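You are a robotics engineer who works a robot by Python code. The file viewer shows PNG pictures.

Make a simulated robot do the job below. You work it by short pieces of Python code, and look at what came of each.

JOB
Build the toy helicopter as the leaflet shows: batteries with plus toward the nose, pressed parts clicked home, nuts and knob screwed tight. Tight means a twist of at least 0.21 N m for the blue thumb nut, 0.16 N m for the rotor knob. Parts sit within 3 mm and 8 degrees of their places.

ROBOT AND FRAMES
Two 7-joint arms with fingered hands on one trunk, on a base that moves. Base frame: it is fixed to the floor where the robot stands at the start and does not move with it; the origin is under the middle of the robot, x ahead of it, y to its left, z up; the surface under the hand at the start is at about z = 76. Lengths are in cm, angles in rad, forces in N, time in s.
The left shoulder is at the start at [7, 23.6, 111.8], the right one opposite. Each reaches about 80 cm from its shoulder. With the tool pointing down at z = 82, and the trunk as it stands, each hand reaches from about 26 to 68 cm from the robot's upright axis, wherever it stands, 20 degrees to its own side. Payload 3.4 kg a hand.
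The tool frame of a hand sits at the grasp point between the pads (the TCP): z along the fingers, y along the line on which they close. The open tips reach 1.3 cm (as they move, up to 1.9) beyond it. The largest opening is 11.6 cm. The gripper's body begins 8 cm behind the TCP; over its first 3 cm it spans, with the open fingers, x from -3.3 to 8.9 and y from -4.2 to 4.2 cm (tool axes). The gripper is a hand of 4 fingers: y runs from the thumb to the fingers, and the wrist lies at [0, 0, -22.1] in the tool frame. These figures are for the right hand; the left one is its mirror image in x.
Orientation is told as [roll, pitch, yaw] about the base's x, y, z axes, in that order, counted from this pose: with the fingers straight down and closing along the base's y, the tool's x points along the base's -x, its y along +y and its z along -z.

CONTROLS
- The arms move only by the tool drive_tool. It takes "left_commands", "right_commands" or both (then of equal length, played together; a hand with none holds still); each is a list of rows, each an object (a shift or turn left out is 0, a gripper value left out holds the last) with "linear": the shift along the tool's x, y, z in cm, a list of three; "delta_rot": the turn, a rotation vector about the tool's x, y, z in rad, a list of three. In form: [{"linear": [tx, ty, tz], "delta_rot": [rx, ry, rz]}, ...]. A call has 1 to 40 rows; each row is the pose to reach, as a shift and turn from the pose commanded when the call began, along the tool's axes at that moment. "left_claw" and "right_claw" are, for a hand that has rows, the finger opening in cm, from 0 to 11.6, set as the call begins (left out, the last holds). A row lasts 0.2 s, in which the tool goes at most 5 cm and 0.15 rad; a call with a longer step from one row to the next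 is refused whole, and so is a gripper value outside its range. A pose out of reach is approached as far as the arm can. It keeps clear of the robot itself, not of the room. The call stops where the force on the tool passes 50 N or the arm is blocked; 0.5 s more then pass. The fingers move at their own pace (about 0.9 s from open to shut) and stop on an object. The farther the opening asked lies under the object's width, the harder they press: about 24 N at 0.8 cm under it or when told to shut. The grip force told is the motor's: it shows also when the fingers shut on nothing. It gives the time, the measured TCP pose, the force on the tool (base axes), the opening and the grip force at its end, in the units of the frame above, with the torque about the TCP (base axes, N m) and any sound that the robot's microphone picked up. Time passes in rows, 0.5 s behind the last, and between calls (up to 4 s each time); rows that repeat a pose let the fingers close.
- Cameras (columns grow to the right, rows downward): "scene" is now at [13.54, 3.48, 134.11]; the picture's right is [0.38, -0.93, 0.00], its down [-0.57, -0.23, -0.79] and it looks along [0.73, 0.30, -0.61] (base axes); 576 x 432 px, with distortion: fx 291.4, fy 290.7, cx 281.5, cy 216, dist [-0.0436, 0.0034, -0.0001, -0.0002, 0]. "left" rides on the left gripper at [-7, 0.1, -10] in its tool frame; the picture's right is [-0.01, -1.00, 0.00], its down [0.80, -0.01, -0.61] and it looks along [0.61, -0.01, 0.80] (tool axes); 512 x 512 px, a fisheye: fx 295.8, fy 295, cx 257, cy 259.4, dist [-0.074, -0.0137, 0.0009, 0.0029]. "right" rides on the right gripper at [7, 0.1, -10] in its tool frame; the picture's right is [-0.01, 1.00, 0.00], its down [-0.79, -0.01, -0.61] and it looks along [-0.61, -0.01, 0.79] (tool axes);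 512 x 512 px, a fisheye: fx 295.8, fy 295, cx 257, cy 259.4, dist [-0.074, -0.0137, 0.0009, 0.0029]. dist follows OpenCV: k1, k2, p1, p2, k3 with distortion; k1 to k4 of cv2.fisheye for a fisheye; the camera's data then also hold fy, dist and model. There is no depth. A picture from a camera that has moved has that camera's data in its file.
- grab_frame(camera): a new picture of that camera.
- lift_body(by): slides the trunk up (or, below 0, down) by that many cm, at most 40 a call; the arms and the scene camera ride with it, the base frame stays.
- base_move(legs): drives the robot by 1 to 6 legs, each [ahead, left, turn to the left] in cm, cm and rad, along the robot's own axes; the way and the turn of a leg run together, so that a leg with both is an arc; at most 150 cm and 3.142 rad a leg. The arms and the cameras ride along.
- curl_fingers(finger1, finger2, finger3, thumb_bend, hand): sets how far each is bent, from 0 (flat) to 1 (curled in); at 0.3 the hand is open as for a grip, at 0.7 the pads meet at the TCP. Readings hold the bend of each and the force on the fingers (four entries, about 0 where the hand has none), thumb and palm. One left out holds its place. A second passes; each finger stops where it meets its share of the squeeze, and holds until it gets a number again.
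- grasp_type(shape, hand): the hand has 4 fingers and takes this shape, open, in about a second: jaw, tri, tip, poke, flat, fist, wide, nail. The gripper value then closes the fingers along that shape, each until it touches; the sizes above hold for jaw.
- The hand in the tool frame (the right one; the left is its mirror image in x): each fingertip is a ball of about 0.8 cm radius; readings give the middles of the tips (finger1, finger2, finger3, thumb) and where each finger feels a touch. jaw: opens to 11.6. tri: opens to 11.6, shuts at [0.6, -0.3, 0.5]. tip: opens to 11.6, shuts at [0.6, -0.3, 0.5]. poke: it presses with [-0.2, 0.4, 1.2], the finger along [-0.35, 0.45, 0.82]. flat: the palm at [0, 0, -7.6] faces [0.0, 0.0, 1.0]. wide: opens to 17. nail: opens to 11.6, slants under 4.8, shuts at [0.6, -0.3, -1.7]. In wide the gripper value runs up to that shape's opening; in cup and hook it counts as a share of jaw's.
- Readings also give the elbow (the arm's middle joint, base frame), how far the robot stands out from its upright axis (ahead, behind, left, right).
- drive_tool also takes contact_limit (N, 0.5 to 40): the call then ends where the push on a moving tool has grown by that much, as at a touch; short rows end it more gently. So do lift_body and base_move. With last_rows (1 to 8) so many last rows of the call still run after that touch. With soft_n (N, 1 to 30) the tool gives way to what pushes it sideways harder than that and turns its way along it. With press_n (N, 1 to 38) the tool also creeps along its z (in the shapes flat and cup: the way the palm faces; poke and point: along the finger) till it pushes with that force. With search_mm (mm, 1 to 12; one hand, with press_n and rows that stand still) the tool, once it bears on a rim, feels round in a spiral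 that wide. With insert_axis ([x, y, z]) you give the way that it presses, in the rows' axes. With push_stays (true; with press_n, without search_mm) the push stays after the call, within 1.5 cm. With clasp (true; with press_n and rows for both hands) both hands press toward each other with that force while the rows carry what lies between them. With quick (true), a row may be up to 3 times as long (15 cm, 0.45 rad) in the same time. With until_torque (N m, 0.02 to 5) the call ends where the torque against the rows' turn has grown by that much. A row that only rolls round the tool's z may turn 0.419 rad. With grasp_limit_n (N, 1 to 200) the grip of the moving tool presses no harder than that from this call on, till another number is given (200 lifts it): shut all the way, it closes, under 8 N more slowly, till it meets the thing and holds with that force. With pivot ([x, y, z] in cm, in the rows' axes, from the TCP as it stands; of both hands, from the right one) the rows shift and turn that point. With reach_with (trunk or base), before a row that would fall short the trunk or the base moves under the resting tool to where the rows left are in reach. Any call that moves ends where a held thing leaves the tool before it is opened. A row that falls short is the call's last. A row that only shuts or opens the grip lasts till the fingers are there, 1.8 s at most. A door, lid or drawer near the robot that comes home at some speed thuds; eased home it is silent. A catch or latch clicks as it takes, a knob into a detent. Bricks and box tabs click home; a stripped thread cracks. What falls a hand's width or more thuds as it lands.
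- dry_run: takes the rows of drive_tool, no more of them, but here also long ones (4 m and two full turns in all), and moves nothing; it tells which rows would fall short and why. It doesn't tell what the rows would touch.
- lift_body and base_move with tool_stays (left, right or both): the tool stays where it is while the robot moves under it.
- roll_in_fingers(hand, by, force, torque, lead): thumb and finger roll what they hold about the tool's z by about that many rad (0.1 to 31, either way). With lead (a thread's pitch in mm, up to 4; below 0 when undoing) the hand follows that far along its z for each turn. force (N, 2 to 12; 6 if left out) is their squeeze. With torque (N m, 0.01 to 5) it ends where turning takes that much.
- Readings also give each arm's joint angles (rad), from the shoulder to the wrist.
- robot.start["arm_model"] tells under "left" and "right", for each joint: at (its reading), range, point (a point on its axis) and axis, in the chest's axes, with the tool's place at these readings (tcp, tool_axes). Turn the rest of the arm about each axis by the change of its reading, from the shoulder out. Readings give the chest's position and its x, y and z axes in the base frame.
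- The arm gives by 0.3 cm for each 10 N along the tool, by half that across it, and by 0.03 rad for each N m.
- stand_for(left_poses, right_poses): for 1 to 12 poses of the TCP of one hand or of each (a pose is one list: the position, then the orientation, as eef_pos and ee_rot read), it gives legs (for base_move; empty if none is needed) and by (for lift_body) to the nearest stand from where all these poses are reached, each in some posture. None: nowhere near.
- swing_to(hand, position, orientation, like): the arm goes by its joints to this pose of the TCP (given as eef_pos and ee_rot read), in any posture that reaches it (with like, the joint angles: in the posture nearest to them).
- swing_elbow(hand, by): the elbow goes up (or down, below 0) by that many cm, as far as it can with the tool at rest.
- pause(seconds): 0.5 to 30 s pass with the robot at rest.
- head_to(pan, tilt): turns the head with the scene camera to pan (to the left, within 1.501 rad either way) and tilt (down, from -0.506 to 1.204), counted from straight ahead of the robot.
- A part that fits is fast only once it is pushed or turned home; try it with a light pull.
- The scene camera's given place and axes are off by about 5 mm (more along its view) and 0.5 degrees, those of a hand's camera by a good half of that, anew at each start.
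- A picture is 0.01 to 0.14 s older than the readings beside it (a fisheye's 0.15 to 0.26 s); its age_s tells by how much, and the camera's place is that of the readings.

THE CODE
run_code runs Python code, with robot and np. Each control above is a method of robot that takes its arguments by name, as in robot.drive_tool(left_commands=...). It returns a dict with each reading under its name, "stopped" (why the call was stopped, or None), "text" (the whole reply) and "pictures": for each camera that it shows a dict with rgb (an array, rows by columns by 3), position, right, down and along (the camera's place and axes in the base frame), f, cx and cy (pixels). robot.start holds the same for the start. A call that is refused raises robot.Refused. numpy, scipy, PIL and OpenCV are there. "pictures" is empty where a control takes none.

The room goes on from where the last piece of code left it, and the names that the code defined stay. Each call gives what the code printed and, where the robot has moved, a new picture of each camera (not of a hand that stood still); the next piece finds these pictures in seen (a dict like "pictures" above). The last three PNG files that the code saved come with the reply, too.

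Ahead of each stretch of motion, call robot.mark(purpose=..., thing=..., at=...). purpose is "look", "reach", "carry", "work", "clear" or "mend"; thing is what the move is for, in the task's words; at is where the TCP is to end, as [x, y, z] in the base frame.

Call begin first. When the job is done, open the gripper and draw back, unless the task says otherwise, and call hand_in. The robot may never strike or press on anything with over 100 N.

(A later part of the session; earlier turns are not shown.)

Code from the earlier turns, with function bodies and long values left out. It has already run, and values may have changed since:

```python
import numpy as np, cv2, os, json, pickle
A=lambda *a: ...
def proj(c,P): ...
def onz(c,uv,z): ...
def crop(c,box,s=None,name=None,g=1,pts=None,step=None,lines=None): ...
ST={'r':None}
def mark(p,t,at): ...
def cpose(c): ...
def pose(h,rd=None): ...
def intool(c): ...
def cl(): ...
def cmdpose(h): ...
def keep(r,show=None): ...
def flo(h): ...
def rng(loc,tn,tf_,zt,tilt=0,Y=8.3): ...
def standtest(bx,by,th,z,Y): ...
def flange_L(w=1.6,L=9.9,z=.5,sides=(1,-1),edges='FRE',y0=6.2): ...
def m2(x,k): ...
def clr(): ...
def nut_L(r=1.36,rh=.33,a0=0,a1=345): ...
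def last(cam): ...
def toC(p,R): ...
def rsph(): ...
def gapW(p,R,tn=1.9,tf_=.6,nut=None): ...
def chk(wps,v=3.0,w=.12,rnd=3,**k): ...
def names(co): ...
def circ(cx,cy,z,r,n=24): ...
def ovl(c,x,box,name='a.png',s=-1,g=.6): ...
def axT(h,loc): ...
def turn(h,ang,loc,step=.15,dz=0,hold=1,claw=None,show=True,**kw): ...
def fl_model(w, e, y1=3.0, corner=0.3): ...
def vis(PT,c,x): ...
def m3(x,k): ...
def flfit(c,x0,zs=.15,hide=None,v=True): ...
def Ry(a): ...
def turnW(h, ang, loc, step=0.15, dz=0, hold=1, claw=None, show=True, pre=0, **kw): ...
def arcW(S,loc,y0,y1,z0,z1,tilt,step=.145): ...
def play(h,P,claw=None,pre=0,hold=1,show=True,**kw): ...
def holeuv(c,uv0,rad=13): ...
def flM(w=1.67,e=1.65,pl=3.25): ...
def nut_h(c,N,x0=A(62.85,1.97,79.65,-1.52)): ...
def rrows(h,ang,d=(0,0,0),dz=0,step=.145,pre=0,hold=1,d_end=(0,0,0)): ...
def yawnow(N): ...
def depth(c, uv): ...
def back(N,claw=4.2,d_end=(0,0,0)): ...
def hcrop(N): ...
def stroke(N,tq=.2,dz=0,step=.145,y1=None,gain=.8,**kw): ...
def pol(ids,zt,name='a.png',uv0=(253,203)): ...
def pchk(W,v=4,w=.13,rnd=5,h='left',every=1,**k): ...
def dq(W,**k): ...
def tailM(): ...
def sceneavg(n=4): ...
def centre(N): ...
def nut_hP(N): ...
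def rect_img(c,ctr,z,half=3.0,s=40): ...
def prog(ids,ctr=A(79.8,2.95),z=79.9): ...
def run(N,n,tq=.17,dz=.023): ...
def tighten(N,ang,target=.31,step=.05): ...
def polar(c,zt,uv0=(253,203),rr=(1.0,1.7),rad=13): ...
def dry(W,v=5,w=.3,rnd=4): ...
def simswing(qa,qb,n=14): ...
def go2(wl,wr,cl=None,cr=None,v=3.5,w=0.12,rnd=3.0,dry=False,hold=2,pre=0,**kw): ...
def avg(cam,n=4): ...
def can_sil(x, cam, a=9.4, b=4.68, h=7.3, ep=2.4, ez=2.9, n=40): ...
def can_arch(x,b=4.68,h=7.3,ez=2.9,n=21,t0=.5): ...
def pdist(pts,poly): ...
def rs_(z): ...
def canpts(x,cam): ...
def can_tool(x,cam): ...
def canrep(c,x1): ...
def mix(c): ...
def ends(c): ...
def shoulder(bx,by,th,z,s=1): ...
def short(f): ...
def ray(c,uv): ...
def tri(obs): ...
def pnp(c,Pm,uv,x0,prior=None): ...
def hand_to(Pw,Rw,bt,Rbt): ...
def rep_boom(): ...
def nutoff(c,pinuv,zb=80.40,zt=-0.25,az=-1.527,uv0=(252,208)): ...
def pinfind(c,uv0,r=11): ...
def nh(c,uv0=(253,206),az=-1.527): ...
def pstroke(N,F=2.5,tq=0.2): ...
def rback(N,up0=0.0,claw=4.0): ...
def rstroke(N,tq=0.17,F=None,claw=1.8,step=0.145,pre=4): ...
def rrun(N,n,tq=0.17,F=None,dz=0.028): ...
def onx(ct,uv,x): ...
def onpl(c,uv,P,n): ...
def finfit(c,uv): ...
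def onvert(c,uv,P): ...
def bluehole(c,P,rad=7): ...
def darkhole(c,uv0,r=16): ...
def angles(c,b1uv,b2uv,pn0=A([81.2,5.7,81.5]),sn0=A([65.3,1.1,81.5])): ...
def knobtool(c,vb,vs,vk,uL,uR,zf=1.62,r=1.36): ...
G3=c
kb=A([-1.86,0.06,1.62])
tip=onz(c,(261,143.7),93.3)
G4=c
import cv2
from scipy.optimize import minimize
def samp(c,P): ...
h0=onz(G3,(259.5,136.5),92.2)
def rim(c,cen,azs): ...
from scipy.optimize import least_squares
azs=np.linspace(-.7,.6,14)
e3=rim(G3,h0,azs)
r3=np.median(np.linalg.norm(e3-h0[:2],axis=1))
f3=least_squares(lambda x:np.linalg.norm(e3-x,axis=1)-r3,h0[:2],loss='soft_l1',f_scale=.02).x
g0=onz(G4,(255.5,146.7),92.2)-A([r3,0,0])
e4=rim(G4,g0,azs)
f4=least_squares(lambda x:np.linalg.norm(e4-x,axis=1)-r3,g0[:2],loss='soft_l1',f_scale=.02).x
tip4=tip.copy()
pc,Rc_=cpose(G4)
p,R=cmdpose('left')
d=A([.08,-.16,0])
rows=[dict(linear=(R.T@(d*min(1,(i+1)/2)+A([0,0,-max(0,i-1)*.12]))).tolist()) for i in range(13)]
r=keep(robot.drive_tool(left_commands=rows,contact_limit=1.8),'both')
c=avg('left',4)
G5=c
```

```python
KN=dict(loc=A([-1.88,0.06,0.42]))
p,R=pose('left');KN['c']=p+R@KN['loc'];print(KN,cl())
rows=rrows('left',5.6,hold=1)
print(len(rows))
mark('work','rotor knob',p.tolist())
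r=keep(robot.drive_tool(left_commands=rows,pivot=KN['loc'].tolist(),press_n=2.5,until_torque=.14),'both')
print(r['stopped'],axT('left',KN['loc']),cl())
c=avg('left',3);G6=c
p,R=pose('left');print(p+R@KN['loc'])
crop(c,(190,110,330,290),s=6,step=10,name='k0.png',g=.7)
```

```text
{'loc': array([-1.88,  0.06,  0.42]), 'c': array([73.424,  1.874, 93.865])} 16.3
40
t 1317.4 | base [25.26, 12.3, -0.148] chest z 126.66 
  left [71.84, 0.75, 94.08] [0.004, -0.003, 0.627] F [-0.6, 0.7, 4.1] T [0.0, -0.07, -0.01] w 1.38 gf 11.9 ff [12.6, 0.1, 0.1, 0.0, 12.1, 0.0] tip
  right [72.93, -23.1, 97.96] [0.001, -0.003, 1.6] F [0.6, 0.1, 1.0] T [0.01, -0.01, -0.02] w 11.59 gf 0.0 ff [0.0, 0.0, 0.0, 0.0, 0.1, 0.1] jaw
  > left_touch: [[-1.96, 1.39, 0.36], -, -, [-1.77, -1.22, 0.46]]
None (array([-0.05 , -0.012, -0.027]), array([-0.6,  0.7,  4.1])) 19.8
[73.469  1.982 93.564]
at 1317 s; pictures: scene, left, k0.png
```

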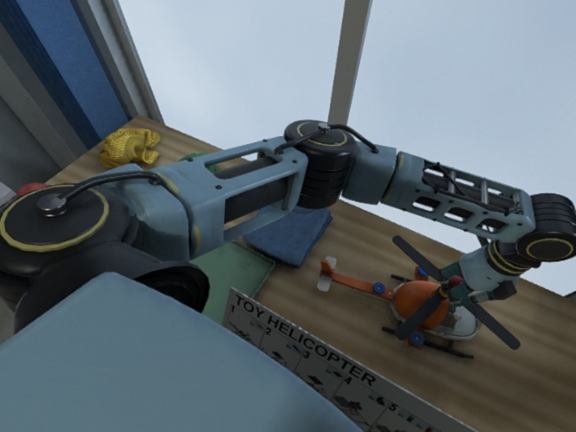

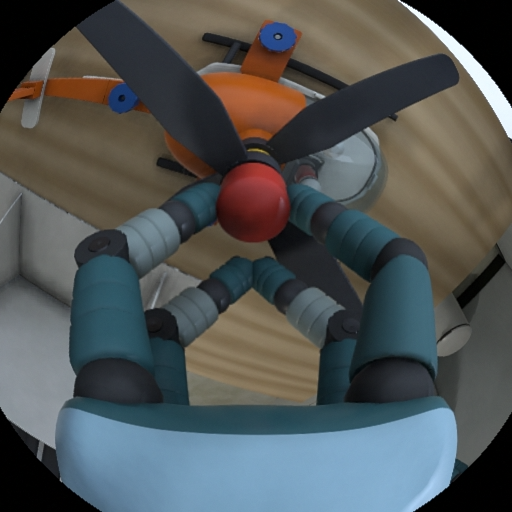

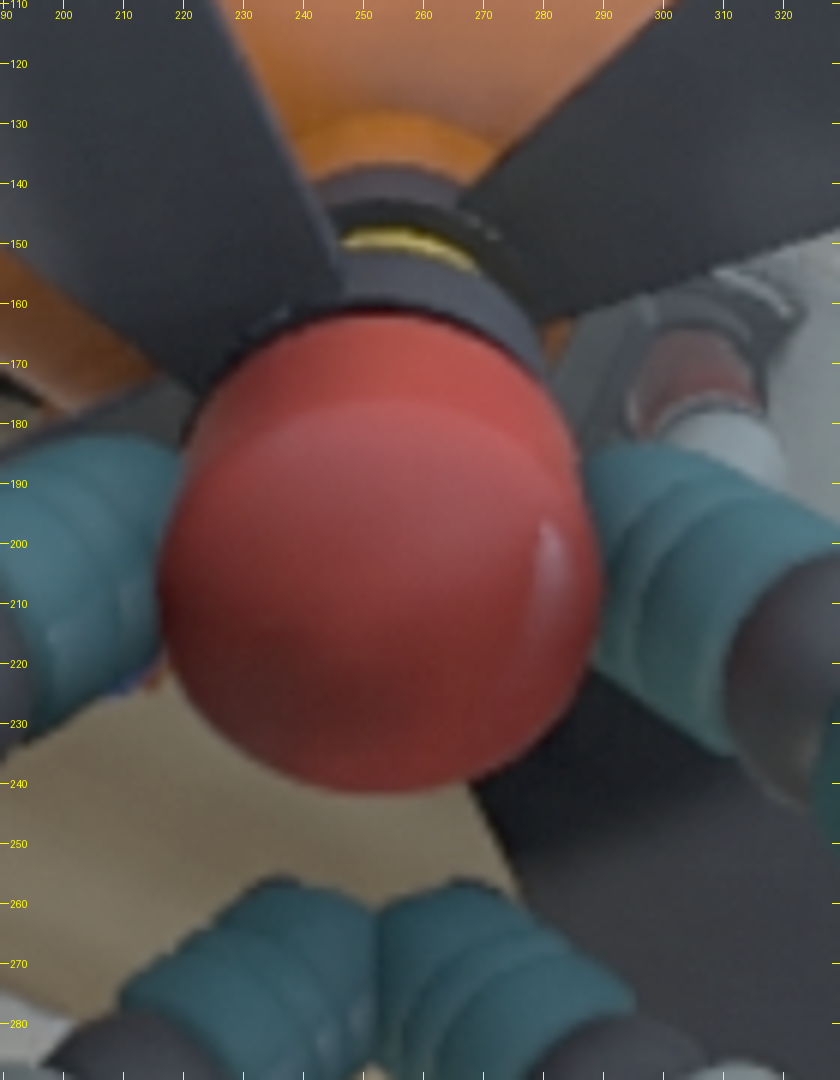

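```python
print(ST['r']['text'])
print(cmdpose('left'))
```

```text
time_s: 1317.4
left_eef_pos: [71.84, 0.75, 94.08]
left_ee_rot: [0.004, -0.003, 0.627]
left_force: [-0.6, 0.7, 4.1]
left_wrist_torque: [0.0, -0.07, -0.01]
left_gripper_width: 1.38
left_gripper_force: 11.9
left_shape: tip
left_bend: [0.63, 0.71, 0.72, 0.63]
left_finger forces: [12.6, 0.1, 0.1, 0.0, 12.1, 0.0]
left_fingertips: [[-1.92, 1.92, 0.32], [1.85, 0.56, 0.41], [1.92, -0.44, 0.44], [-1.85, -1.72, 0.37]]
left_touch: [[-1.96, 1.39, 0.36], -, -, [-1.77, -1.22, 0.46]]
left_joint angles: [1.29, 0.044, -1.529, 1.206, 1.297, -1.501, -2.773]
left_elbow: [61.26, 29.47, 119.47]
right_eef_pos: [72.93, -23.1, 97.96]
right_ee_rot: [0.001, -0.003, 1.6]
right_force: [0.6, 0.1, 1.0]
right_wrist_torque: [0.01, -0.01, -0.02]
right_gripper_width: 11.59
right_gripper_force: 0.0
right_shape: jaw
right_bend: [0.3, 0.3, 0.3, 0.25]
right_finger forces: [0.0, 0.0, 0.0, 0.0, 0.1, 0.1]
right_fingertips: [[1.9, 6.65, 0.49], [-1.88, 6.61, 0.52], [-1.91, -6.61, 0.5], [1.76, -6.56, 0.46]]
right_joint angles: [1.257, 0.888, -1.328, 1.508, -1.766, 1.553, 0.419]
right_elbow: [43.92, -33.65, 121.56]
left joints allow a turn about the tool's z of: [0.175, -6.109]
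trunk travel left (down, up): [-77.4, 16.6]
robot x, y, heading: [25.26, 12.3, -0.148]
stands out: [60.6, 26.3, 29.2, 50.2]
chest position: [25.37, 12.41, 126.66]
chest axes: [[0.989, -0.1477, -0.0026], [0.1477, 0.989, 0.0013], [0.0024, -0.0017, 1.0]]
head pan, tilt: [0.752, 0.951]
(array([71.99 ,  0.819, 93.857]), array([[-0.81 , -0.586, -0.001],
       [-0.586,  0.81 ,  0.005],
       [-0.002,  0.005, -1.   ]]))
at 1317 s; pictures: none, as the robot has not moved
```

```python
from scipy import ndimage as ndi
def redc(c):
    im=c['rgb'].astype(float);M=(im[...,0]>im[...,1]*1.45)&(im[...,0]>im[...,2]*1.4)&(im[...,1]<im[...,2]*1.35+4)&(im[...,0]>40)
    W=np.zeros_like(M);W[140:265,200:305]=True;M=ndi.binary_opening(M&W,iterations=2);L,n=ndi.label(M);k=L[202,253]
    M=ndi.binary_fill_holes(L==k);vv,uu=np.nonzero(M);return A([(uu.min()+uu.max())/2,(vv.min()+vv.max())/2]),(uu.min(),uu.max(),vv.min(),vv.max())
for g_ in (G5,G6):
    uv,bx=redc(g_);ct=intool(g_);print(uv,bx,[onz(ct,uv,z).round(2) for z in (0,.3,.6)])
KN.update(y0=0.627+5.6,y1=0.627,n=1)
mark('work','rotor knob',[71.5,1.9,94.15])
p,R=cmdpose('left')
rows=rrows('left',-5.55,d=(0,0,.25),pre=2,hold=2,step=.155-.005,d_end=(0,0,0.05))
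print(len(rows))
if len(rows)>40: rows=rrows('left',-5.4,d=(0,0,.25),pre=2,hold=2,step=.15,d_end=(0,0,0.05))
print(len(rows))
```

```text
[252.  200.5] (np.int64(216), np.int64(288), np.int64(160), np.int64(241)) [array([-2.11,  0.09,  0.  ]), array([-1.96,  0.09,  0.3 ]), array([-1.81,  0.1 ,  0.6 ])]
[254. 202.] (np.int64(218), np.int64(290), np.int64(162), np.int64(242)) [array([-2.05,  0.01,  0.  ]), array([-1.89,  0.01,  0.3 ]), array([-1.74,  0.02,  0.6 ])]
41
41
at 1317 s; pictures: none, as the robot has not moved
```

```python
def kcentre(zk):
    # zk: world height of the knob's silhouette centre
    c=avg('left',3);uv,bx=redc(c);zt=(pose('left')[0][2]+ST['r']['left_eef_pos'][2])/2-zk
    q=onz(intool(c),uv,zt);R=pose('left')[1]
    d=R@A([q[0]+1.89,q[1]-.05,0]);d[2]=0
    print('  knob uv',uv,[int(b) for b in bx],'tool',q.round(2),'d',d.round(2),'tcp',ST['r']['left_eef_pos'],'cl',cl());return c,d
def kback(ang=5.5,up=.0,dz=0.,d_end=(0,0,0)):
    rows=rrows('left',-ang,d=(0,0,up),pre=2,hold=1,step=.149,d_end=A(d_end)+A([0,0,dz]))
    r=keep(robot.drive_tool(left_commands=rows,left_claw=4.3,pivot=KN['loc'].tolist()),None)
    print(' back',r['left_ee_rot'],r['left_finger forces'],r['stopped'],r['left_fingertips'],r['left_joint angles'][6]);return r
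r=kback(5.5,up=.22,dz=.05)
KN['zk']=93.7
c,d=kcentre(KN['zk'])
crop(c,(170,110,340,290),s=5,step=10,name='k0.png',g=.7)
```

```text
back [0.002, 0.003, -0.152] [0.1, 0.0, 0.1, 0.0, 0.0, 0.0] None [[-1.87, 3.01, 0.53], [1.94, 2.9, 0.48], [1.95, -2.97, 0.41], [-1.77, -2.94, 0.55]] 2.562
  knob uv [255.5 200. ] [217, 294, 160, 240] tool [-1.9  -0.04  0.48] d [-0.01 -0.09  0.  ] tcp [71.53, 2.27, 94.16] cl 12.6
at 1326 s; pictures: scene, left, k0.png
```

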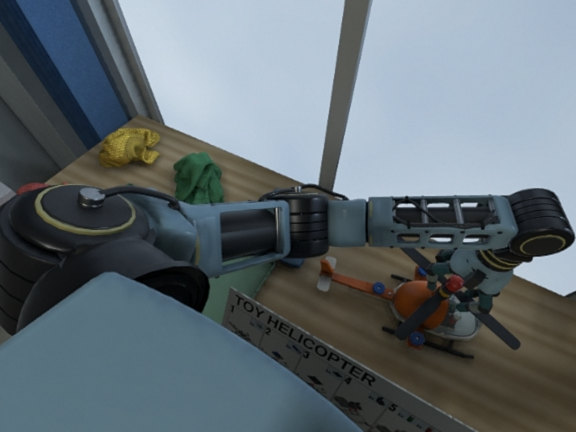

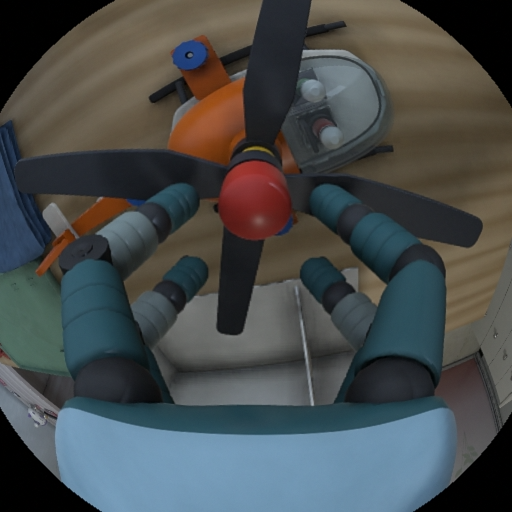

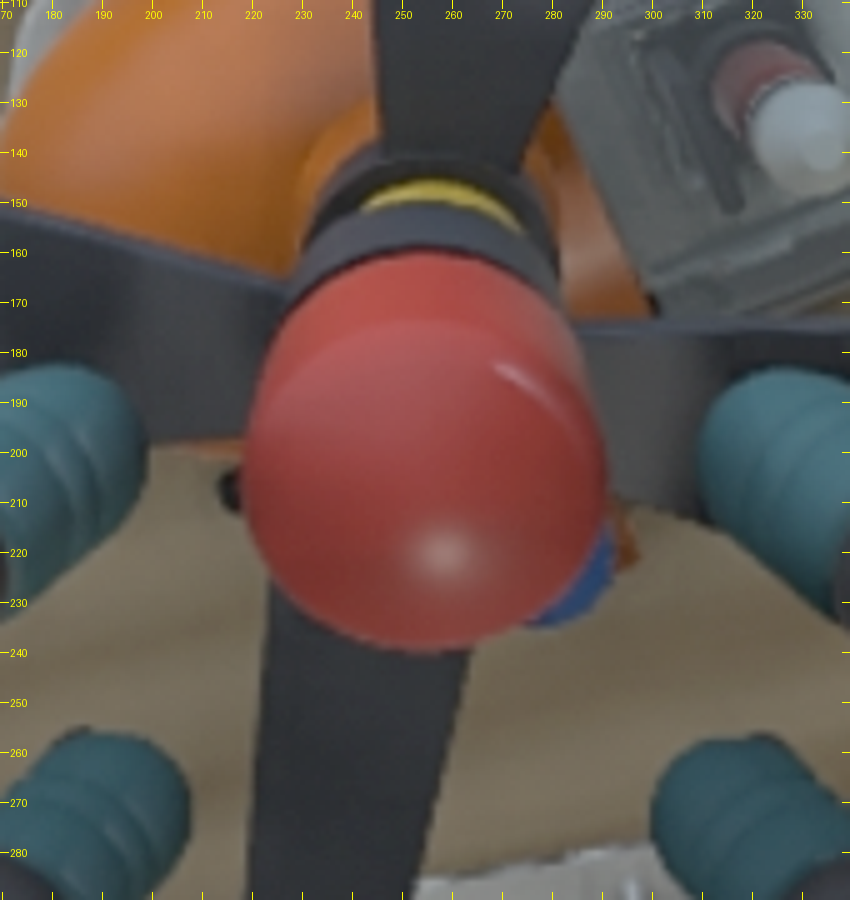

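```python
def kstroke(d,ang=5.5,tq=.13,dz=.1):
    p,R=pose('left')
    r=keep(robot.drive_tool(left_commands=[dict(linear=(R.T@A(d)).tolist(),delta_rot=[0,0,0])]*5,left_claw=1.2),None)
    ff=r['left_finger forces'];print(' grip',ff,axT('left',KN['loc']),r['left_fingertips'])
    if min(ff[0],ff[4])<5: return None
    r=keep(robot.drive_tool(left_commands=rrows('left',ang,dz=dz,step=.145,hold=1),pivot=KN['loc'].tolist(),until_torque=tq),None);KN['n']+=1
    print(' stroke',KN['n'],r['left_ee_rot'],r['left_eef_pos'],axT('left',KN['loc']),r['left_finger forces'],r['left_joint angles'][6],(r['stopped'] or '')[:80],[l for l in r['text'].split('\n') if 'heard' in l],cl())
    return r
r=kstroke(d*.8)
c=avg('left',3);crop(c,(170,110,340,290),s=5,step=10,name='k0.png',g=.7)
```

```text
grip [11.4, 0.1, 0.0, 0.0, 10.6, 0.0] (array([0.064, 0.057, 0.054]), array([ 0.37,  1.34, -0.22])) [[-1.79, 1.95, 0.46], [1.88, 0.63, -0.05], [1.86, -0.58, -0.08], [-1.89, -1.66, 0.36]]
 stroke 2 [-0.003, -0.001, 0.632] [71.77, 0.65, 94.08] (array([-0.071, -0.015,  0.04 ]), array([ 1. , -0.6, -0.6])) [11.4, 0.1, 0.0, 0.0, 11.1, 0.0] -2.756  [] 19.9
at 1336 s; pictures: scene, left, k0.png
```

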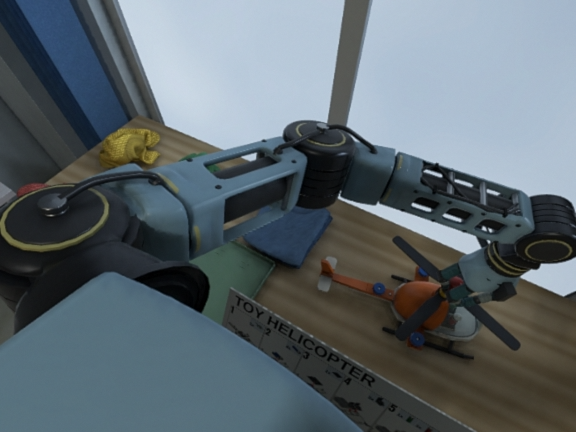

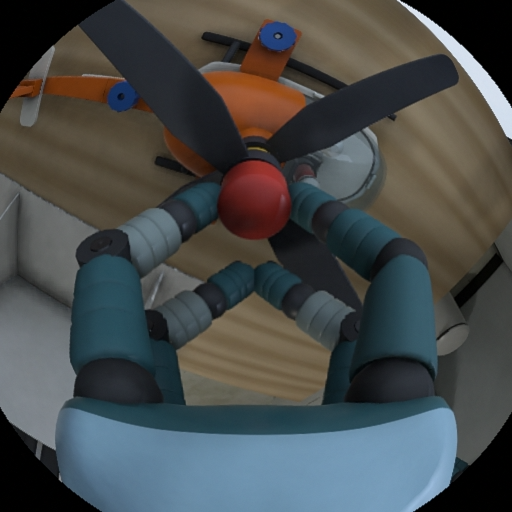

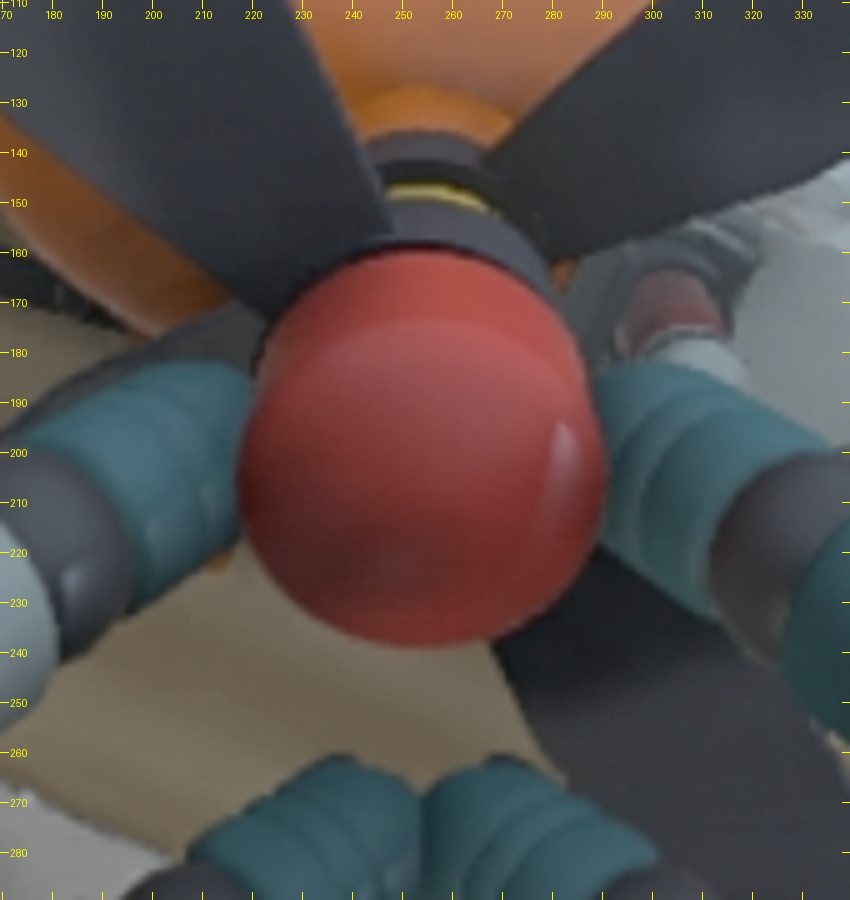

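```python
G7=c
def kgap(c):
    im=c['rgb'].astype(float);uv,bx=redc(c);u=int(round(uv[0]))+1
    col=im[130:200,u-3:u+4].mean(1);v=np.arange(130,200)
    yel=np.clip(col[:,1]-col[:,2],0,None);yel[v>157]=0;yel[v<141]=0;w=np.clip(yel-yel.max()*.35,0,None);vy=(w*v).sum()/w.sum()
    red=col[:,0]-col[:,1];top=np.median(red[(v>164)&(v<171)]);k=np.nonzero((v>152)&(red>top/2))[0][0];vr=v[k-1]+(top/2-red[k-1])/(red[k]-red[k-1])
    ur=im[130:200,u-3:u+4,0].mean(1)
    return round(vy,2),round(vr,2),round(vr-vy,2)
print([kgap(g_) for g_ in (G5,G6,G7)])
from PIL import Image
ims=[cv2.resize(g_['rgb'][135:180,235:275],None,fx=10,fy=10,interpolation=cv2.INTER_CUBIC) for g_ in (G5,G6,G7)]
Image.fromarray((255*(np.hstack(ims)/255.)**.6).astype(np.uint8)).save('k0.png')
```

```text
[(np.float64(147.58), np.float64(160.7), np.float64(13.12)), (np.float64(149.29), np.float64(162.29), np.float64(13.0)), (np.float64(147.85), np.float64(159.92), np.float64(12.07))]
at 1336 s; pictures: k0.png
```

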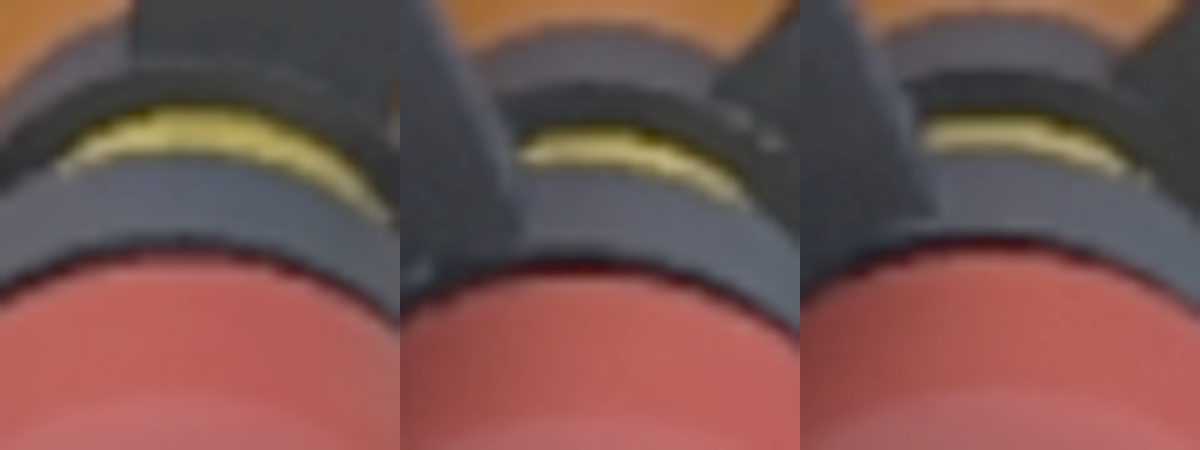

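```python
r=kback(5.5,up=.0,dz=.02)
KN['zk']-=.09
c,d=kcentre(KN['zk']);print(kgap(c))
if max(r['left_finger forces'])<1 and np.linalg.norm(d)<.4:
    r=kstroke(d*.8)
    c=avg('left',3);print(kgap(c));crop(c,(170,110,340,290),s=5,step=10,name='k0.png',g=.7)
```

```text
back [0.003, 0.004, -0.152] [0.1, 0.0, 0.0, 0.1, 0.0, 0.0] None [[-1.95, 2.93, 0.48], [2.03, 2.91, 0.5], [1.91, -2.91, 0.45], [-1.84, -2.94, 0.41]] 2.571
  knob uv [253. 198.] [215, 291, 158, 238] tool [-1.93  0.06  0.59] d [0.04 0.   0.  ] tcp [71.48, 2.14, 94.24] cl 13.1
(np.float64(146.84), np.float64(158.81), np.float64(11.97))
 grip [11.5, 0.0, 0.1, 0.0, 11.8, 0.0] (array([-0.008,  0.052,  0.02 ]), array([-0.24, -0.49,  0.14])) [[-1.81, 1.91, 0.45], [1.99, 0.61, -0.02], [1.89, -0.73, 0.0], [-1.88, -1.76, 0.4]]
 stroke 3 [0.002, 0.008, 0.63] [71.85, 0.63, 94.0] (array([-0.047,  0.059, -0.002]), array([-1. , -1.3,  0.2])) [11.7, 0.0, 0.0, 0.0, 12.1, 0.0] -2.766  [] 20.0
(np.float64(148.0), np.float64(160.0), np.float64(12.0))
at 1356 s; pictures: scene, k0.png
```

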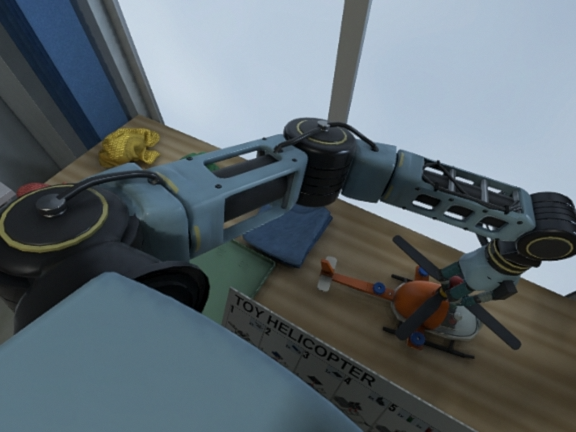

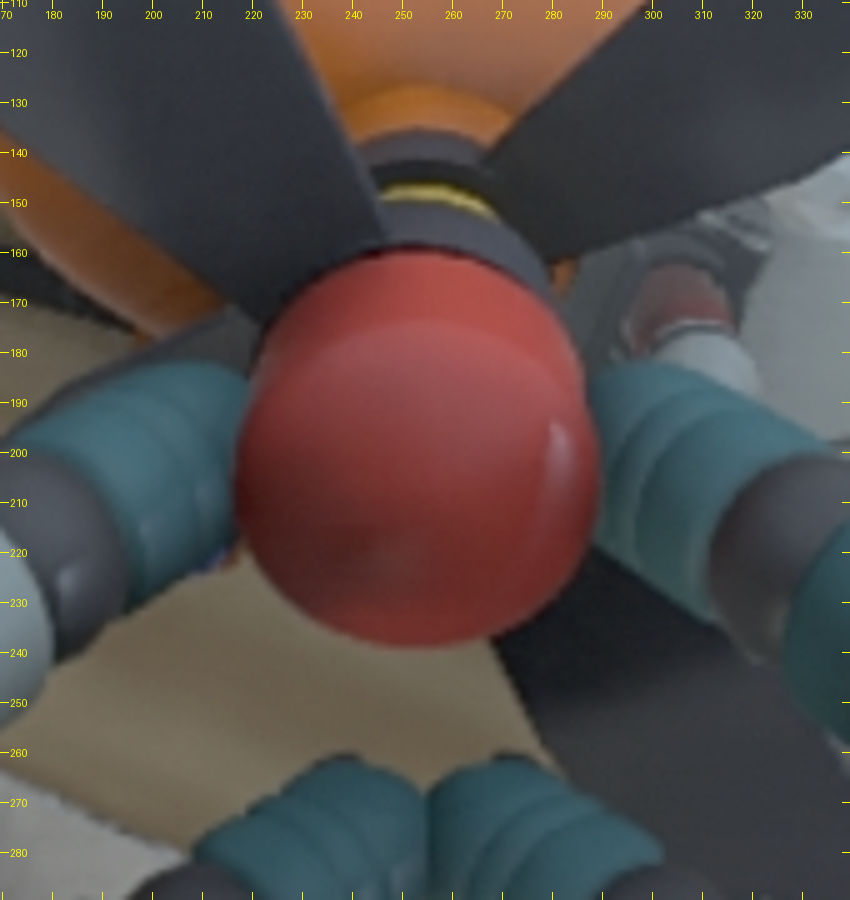

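```python
G8=c
def shift(a,b,box,ch):
    x0,y0,x1,y1=box
    fa=cv2.GaussianBlur(ch(a['rgb'].astype(np.float32)),(0,0),1.0);fb=cv2.GaussianBlur(ch(b['rgb'].astype(np.float32)),(0,0),1.0)
    X,Y=np.meshgrid(np.arange(x0,x1,dtype=np.float32),np.arange(y0,y1,dtype=np.float32));ta=fa[y0:y1,x0:x1];ta=(ta-ta.mean())/ta.std()
    def f(s):
        tb=ndi.map_coordinates(fb,[Y+s[1],X+s[0]],order=3);return (((tb-tb.mean())/tb.std()-ta)**2).mean()
    o=minimize(f,[0.1,0.1],method='Nelder-Mead',options=dict(initial_simplex=[[0,0],[1,0],[0,1]],xatol=.01));return o.x.round(2),round(o.fun,3)
red=lambda im:im[...,0]-im[...,1];gry=lambda im:im.mean(2);
for a,b in ((G6,G7),(G7,G8)):
    print('knob front',shift(a,b,(228,155,280,170),red),'knob back',shift(a,b,(232,226,275,247),red),'spacer',shift(a,b,(247,142,272,156),lambda im:im[...,1]-im[...,2]),'collar',shift(a,b,(238,124,275,141),red),'blade2',shift(a,b,(185,100,238,172),gry))
ims=[cv2.resize(g_['rgb'][135:180,235:275],None,fx=10,fy=10,interpolation=cv2.INTER_CUBIC) for g_ in (G6,G7,G8)]
Image.fromarray((255*(np.hstack(ims)/255.)**.6).astype(np.uint8)).save('k0.png')
```

```text
knob front (array([ 0.86, -2.32]), np.float64(0.002)) knob back (array([ 0.36, -2.54]), np.float64(0.015)) spacer (array([-0.06, -1.64]), np.float64(0.016)) collar (array([ 0.59, -1.23]), np.float64(0.019)) blade2 (array([ 1.06, -1.57]), np.float64(0.013))
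knob front (array([-0.7 ,  0.16]), np.float64(0.001)) knob back (array([-1.32, -0.02]), np.float64(0.005)) spacer (array([0.01, 0.32]), np.float64(0.016)) collar (array([-1.08, -0.17]), np.float64(0.02)) blade2 (array([-2.19, -0.28]), np.float64(0.02))
at 1356 s; pictures: k0.png
```

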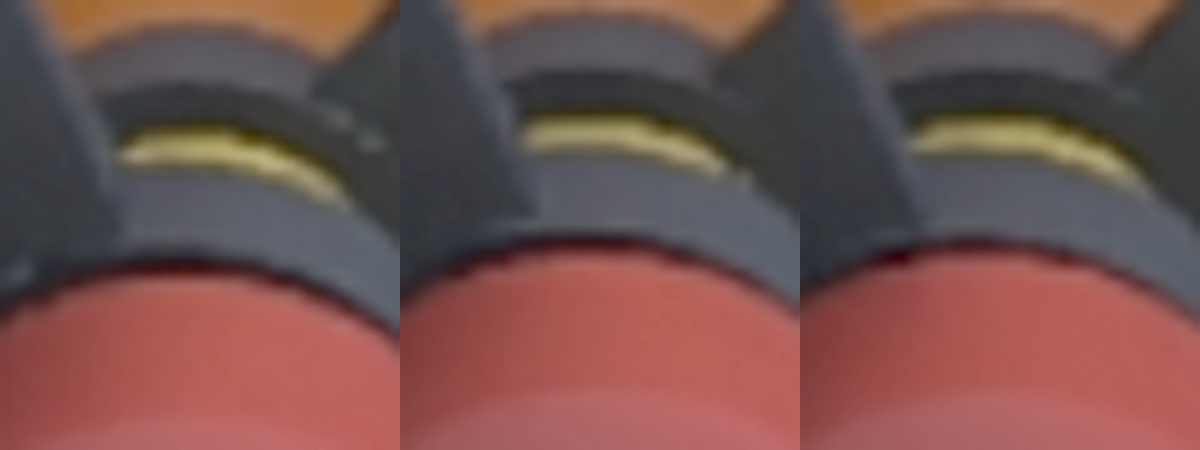

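```python
r=kback(5.5,up=.0,dz=-.02)
KN['zk']-=.09
c,d=kcentre(KN['zk']);print(kgap(c));G9o=c
if max(r['left_finger forces'])<1 and np.linalg.norm(d)<.4:
    r=kstroke(d*.8,tq=.12)
    c=avg('left',3);G9=c;print(kgap(c));crop(c,(170,110,340,290),s=5,step=10,name='k0.png',g=.7)
```

```text
back [-0.001, 0.007, -0.153] [0.0, 0.0, 0.0, 0.1, 0.1, 0.0] None [[-1.94, 2.98, 0.47], [1.84, 2.8, 0.51], [1.92, -2.86, 0.44], [-1.83, -3.04, 0.52]] 2.566
  knob uv [254. 199.] [215, 293, 159, 239] tool [-1.93  0.01  0.5 ] d [ 0.03 -0.04  0.  ] tcp [71.53, 2.05, 94.02] cl 13.0
(np.float64(147.61), np.float64(159.37), np.float64(11.76))
 grip [10.7, 0.0, 0.0, 0.0, 12.1, 0.0] (array([-0.004,  0.033,  0.023]), array([-0.83, -1.14,  0.37])) [[-1.87, 1.89, 0.37], [1.9, 0.57, -0.06], [1.93, -0.59, -0.03], [-1.9, -1.76, 0.48]]
 stroke 4 [-0.001, 0.007, 0.63] [71.94, 0.67, 93.92] (array([-0.019,  0.066,  0.042]), array([-1.5, -1.3, -0.5])) [12.2, 0.1, 0.0, 0.0, 12.6, 0.0] -2.766  [] 19.9
(np.float64(149.74), np.float64(161.75), np.float64(12.01))
at 1376 s; pictures: scene, k0.png
```

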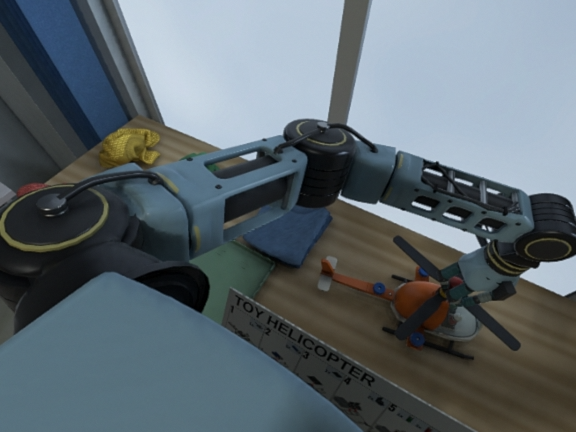

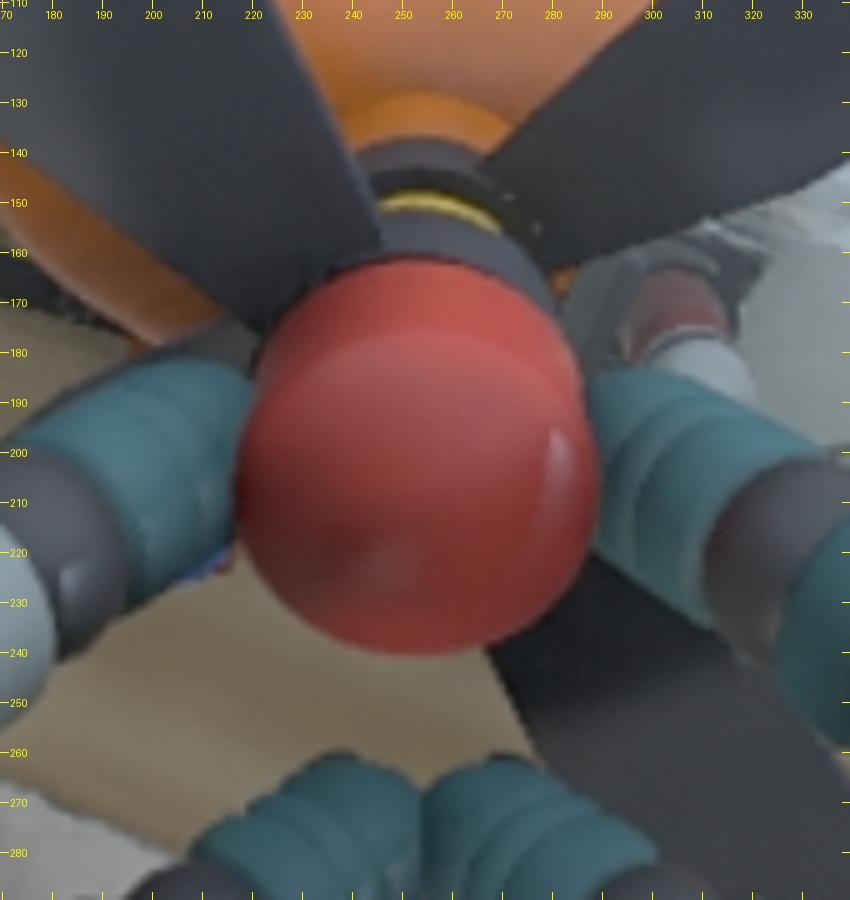

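```python
r=kback(5.5,up=.0,dz=.0)
KN['zk']-=.09
c,d=kcentre(KN['zk']);print(kgap(c));G10o=c
print('knob front',shift(G9o,c,(228,155,280,170),red),'spacer',shift(G9o,c,(244,142,272,156),lambda im:im[...,1]-im[...,2]))
ims=[cv2.resize(g_['rgb'][135:180,230:280],None,fx=10,fy=10,interpolation=cv2.INTER_CUBIC) for g_ in (G5,G9o,c)]
Image.fromarray((255*(np.hstack(ims)/255.)**.6).astype(np.uint8)).save('k0.png')
sc=sceneavg() if False else avg('scene',6)
crop(sc,(425,255,485,315),s=14,step=5,name='k1.png',g=.7)
```

```text
back [-0.001, 0.011, -0.154] [0.0, 0.0, 0.0, 0.0, 0.0, 0.0] None [[-1.93, 2.95, 0.45], [1.91, 2.91, 0.42], [1.9, -2.96, 0.34], [-1.79, -3.01, 0.43]] 2.569
  knob uv [254.5 198.5] [217, 292, 159, 238] tool [-1.95 -0.    0.5 ] d [ 0.05 -0.06  0.  ] tcp [71.57, 1.95, 93.87] cl 13.2
(np.float64(147.67), np.float64(159.09), np.float64(11.42))
knob front (array([ 0.5 , -0.27]), np.float64(0.001)) spacer (array([0.46, 0.09]), np.float64(0.002))
at 1386 s; pictures: scene, left, k0.png, k1.png
```

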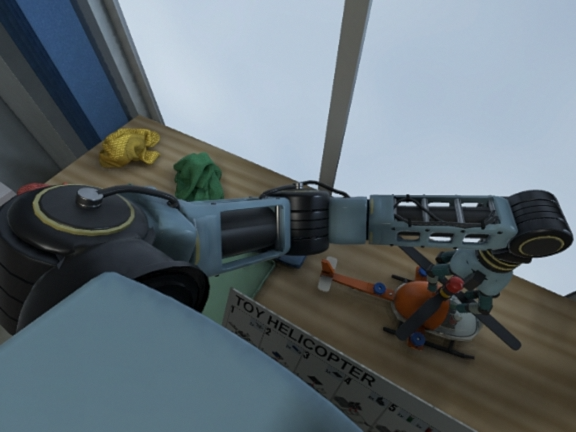

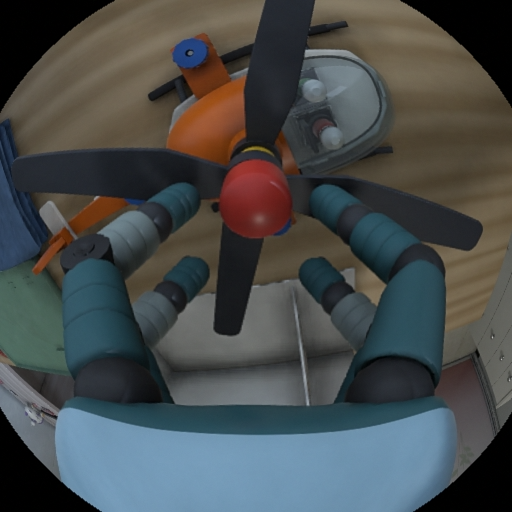

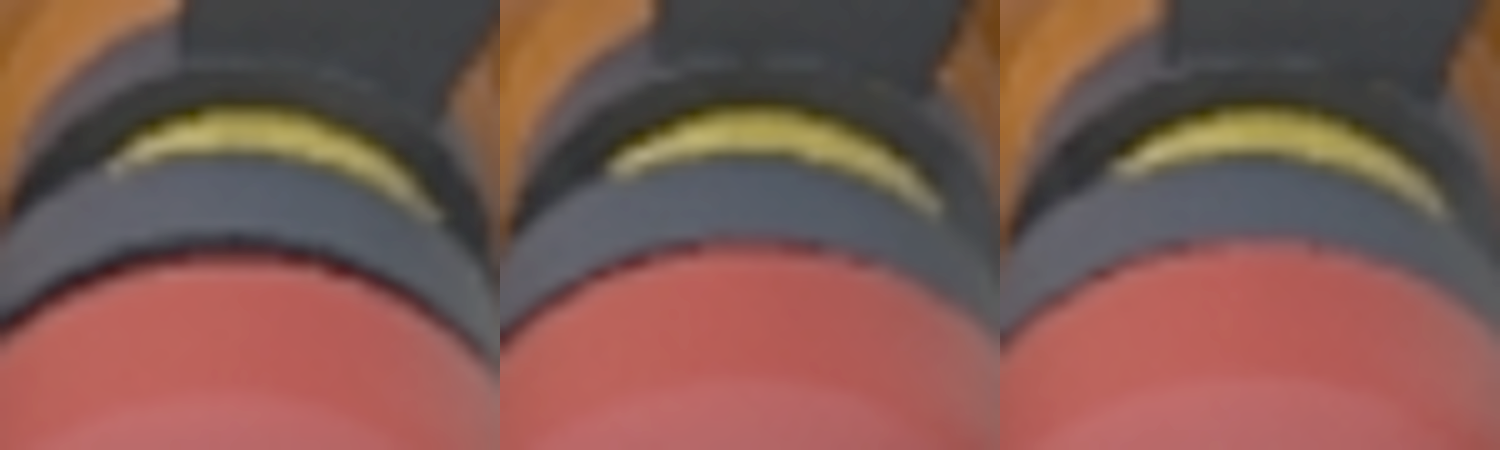

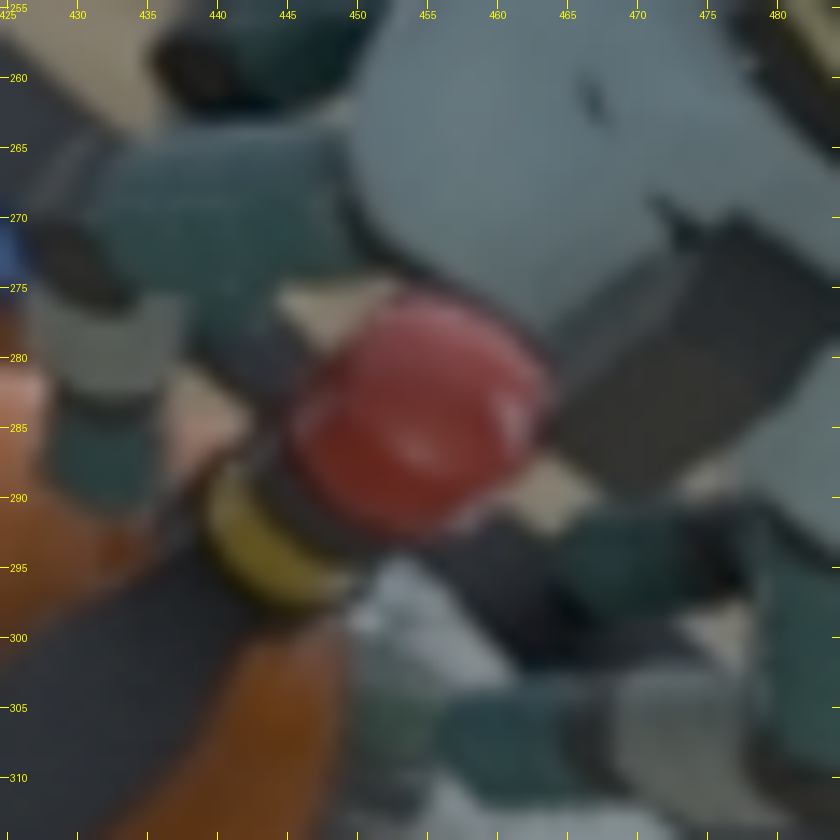

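```python
r=kstroke(d*.8,tq=.12,dz=.07)
c=avg('left',3);G10=c;print(kgap(c));crop(c,(170,110,340,290),s=5,step=10,name='k0.png',g=.7)
```

```text
grip [11.3, 0.0, 0.0, 0.0, 12.1, 0.1] (array([0.042, 0.034, 0.023]), array([-0.17, -0.66, -0.26])) [[-1.94, 1.81, 0.56], [1.87, 0.6, -0.05], [1.91, -0.64, 0.01], [-1.8, -1.78, 0.36]]
 stroke 5 [-0.001, 0.009, -3.004] [75.19, 2.06, 93.84] (array([ 0.044, -0.04 ,  0.018]), array([-2.4, -0.5,  0.5])) [12.0, 0.0, 0.0, 0.0, 12.1, 0.1] -0.269 stopped in row 22 (left hand): the torque grew by the amount asked; the commande [] 18.3
(np.float64(147.29), np.float64(159.77), np.float64(12.48))
at 1392 s; pictures: scene, left, k0.png
```

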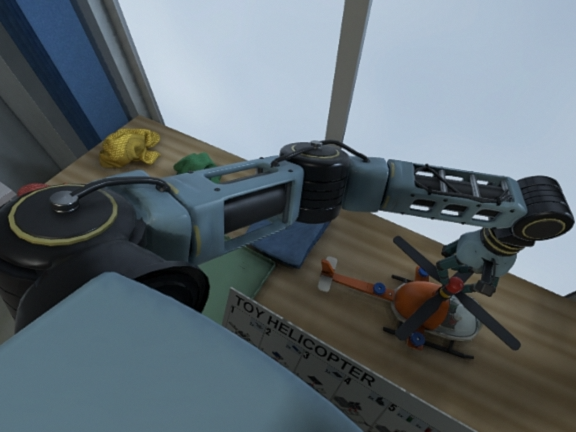

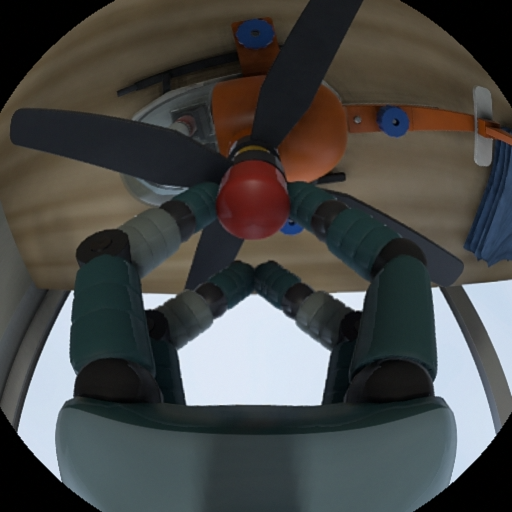

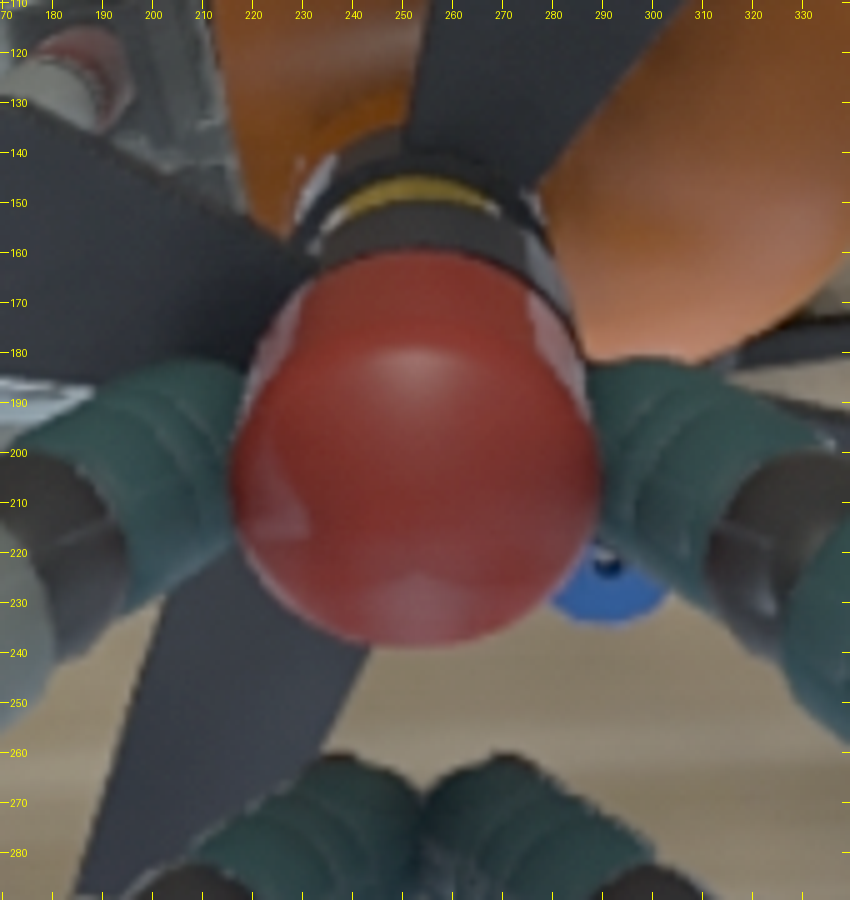

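```python
print(ST['r']['text'])
r=keep(robot.drive_tool(left_commands=rrows('left',1.2,dz=.02,step=.08,hold=2),pivot=KN['loc'].tolist(),until_torque=.12),'both')
print(r['stopped'],axT('left',KN['loc']))
c=avg('left',3);G11=c;print(kgap(c));crop(c,(170,110,340,290),s=5,step=10,name='k0.png',g=.7)
```

```text
time_s: 1392.2
left_eef_pos: [75.19, 2.06, 93.84]
left_ee_rot: [-0.001, 0.009, -3.004]
left_force: [-2.4, -0.5, 0.5]
left_wrist_torque: [0.04, -0.02, 0.02]
left_gripper_width: 1.84
left_gripper_force: 11.7
left_shape: tip
left_bend: [0.63, 0.72, 0.72, 0.63]
left_finger forces: [12.0, 0.0, 0.0, 0.0, 12.1, 0.1]
left_fingertips: [[-1.94, 1.96, 0.55], [1.87, 0.6, -0.05], [1.91, -0.64, 0.01], [-1.89, -1.81, 0.43]]
left_touch: [[-1.88, 1.44, 0.4], -, -, [-1.82, -1.31, 0.44]]
left_joint angles: [1.178, 0.023, -1.328, 1.091, 1.107, -1.58, -0.269]
left_elbow: [60.47, 28.74, 116.94]
right_eef_pos: [72.97, -23.07, 97.94]
right_ee_rot: [0.001, -0.003, 1.6]
right_force: [0.5, 0.1, -0.3]
right_wrist_torque: [-0.01, -0.01, -0.02]
right_gripper_width: 11.59
right_gripper_force: 0.0
right_shape: jaw
right_bend: [0.3, 0.3, 0.3, 0.25]
right_finger forces: [0.1, 0.0, 0.1, 0.0, 0.0, 0.1]
right_fingertips: [[1.9, 6.65, 0.49], [-1.88, 6.61, 0.52], [-1.91, -6.61, 0.5], [1.76, -6.56, 0.46]]
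right_joint angles: [1.255, 0.887, -1.328, 1.508, -1.768, 1.55, 0.421]
right_elbow: [44.37, -34.02, 121.58]
left joints allow a turn about the tool's z of: [2.793, -3.491]
trunk travel left (down, up): [-77.5, 16.5]
robot x, y, heading: [25.26, 12.3, -0.148]
stands out: [60.7, 26.3, 29.3, 50.2]
chest position: [25.41, 12.39, 126.93]
chest axes: [[0.989, -0.1476, -0.0031], [0.1476, 0.989, 0.0012], [0.0029, -0.0016, 1.0]]
head pan, tilt: [0.752, 0.951]
stopped in row 22 (left hand): the torque grew by the amount asked; the commanded pose is now the measured one
t 1393.2 | base [25.26, 12.3, -0.148] chest z 126.93 | STOP: stopped in row 4 (left hand): the torque grew by the amount asked; the commanded pose is now the measured one
  left [75.25, 1.97, 93.75] [-0.004, 0.007, -3.09] F [-1.2, -1.2, 0.3] T [0.06, -0.01, 0.1] w 1.8 gf 11.9 ff [12.9, 0.0, 0.0, 0.1, 12.3, 0.0] tip
  right [72.96, -23.08, 97.94] [0.001, -0.003, 1.6] F [0.3, 1.4, -0.5] T [-0.03, 0.0, 0.04] w 11.59 gf 0.0 ff [0.1, 0.0, 0.0, 0.1, 0.0, 0.0] jaw
  > left_touch: [[-1.87, 1.46, 0.38], -, -, [-1.85, -1.27, 0.37]]
stopped in row 4 (left hand): the torque grew by the amount asked; the commanded pose is now the measured one (array([ 0.066, -0.021,  0.079]), array([-1.2, -1.2,  0.3]))
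(np.float64(147.45), np.float64(159.74), np.float64(12.29))
at 1393 s; pictures: scene, left, k0.png
```

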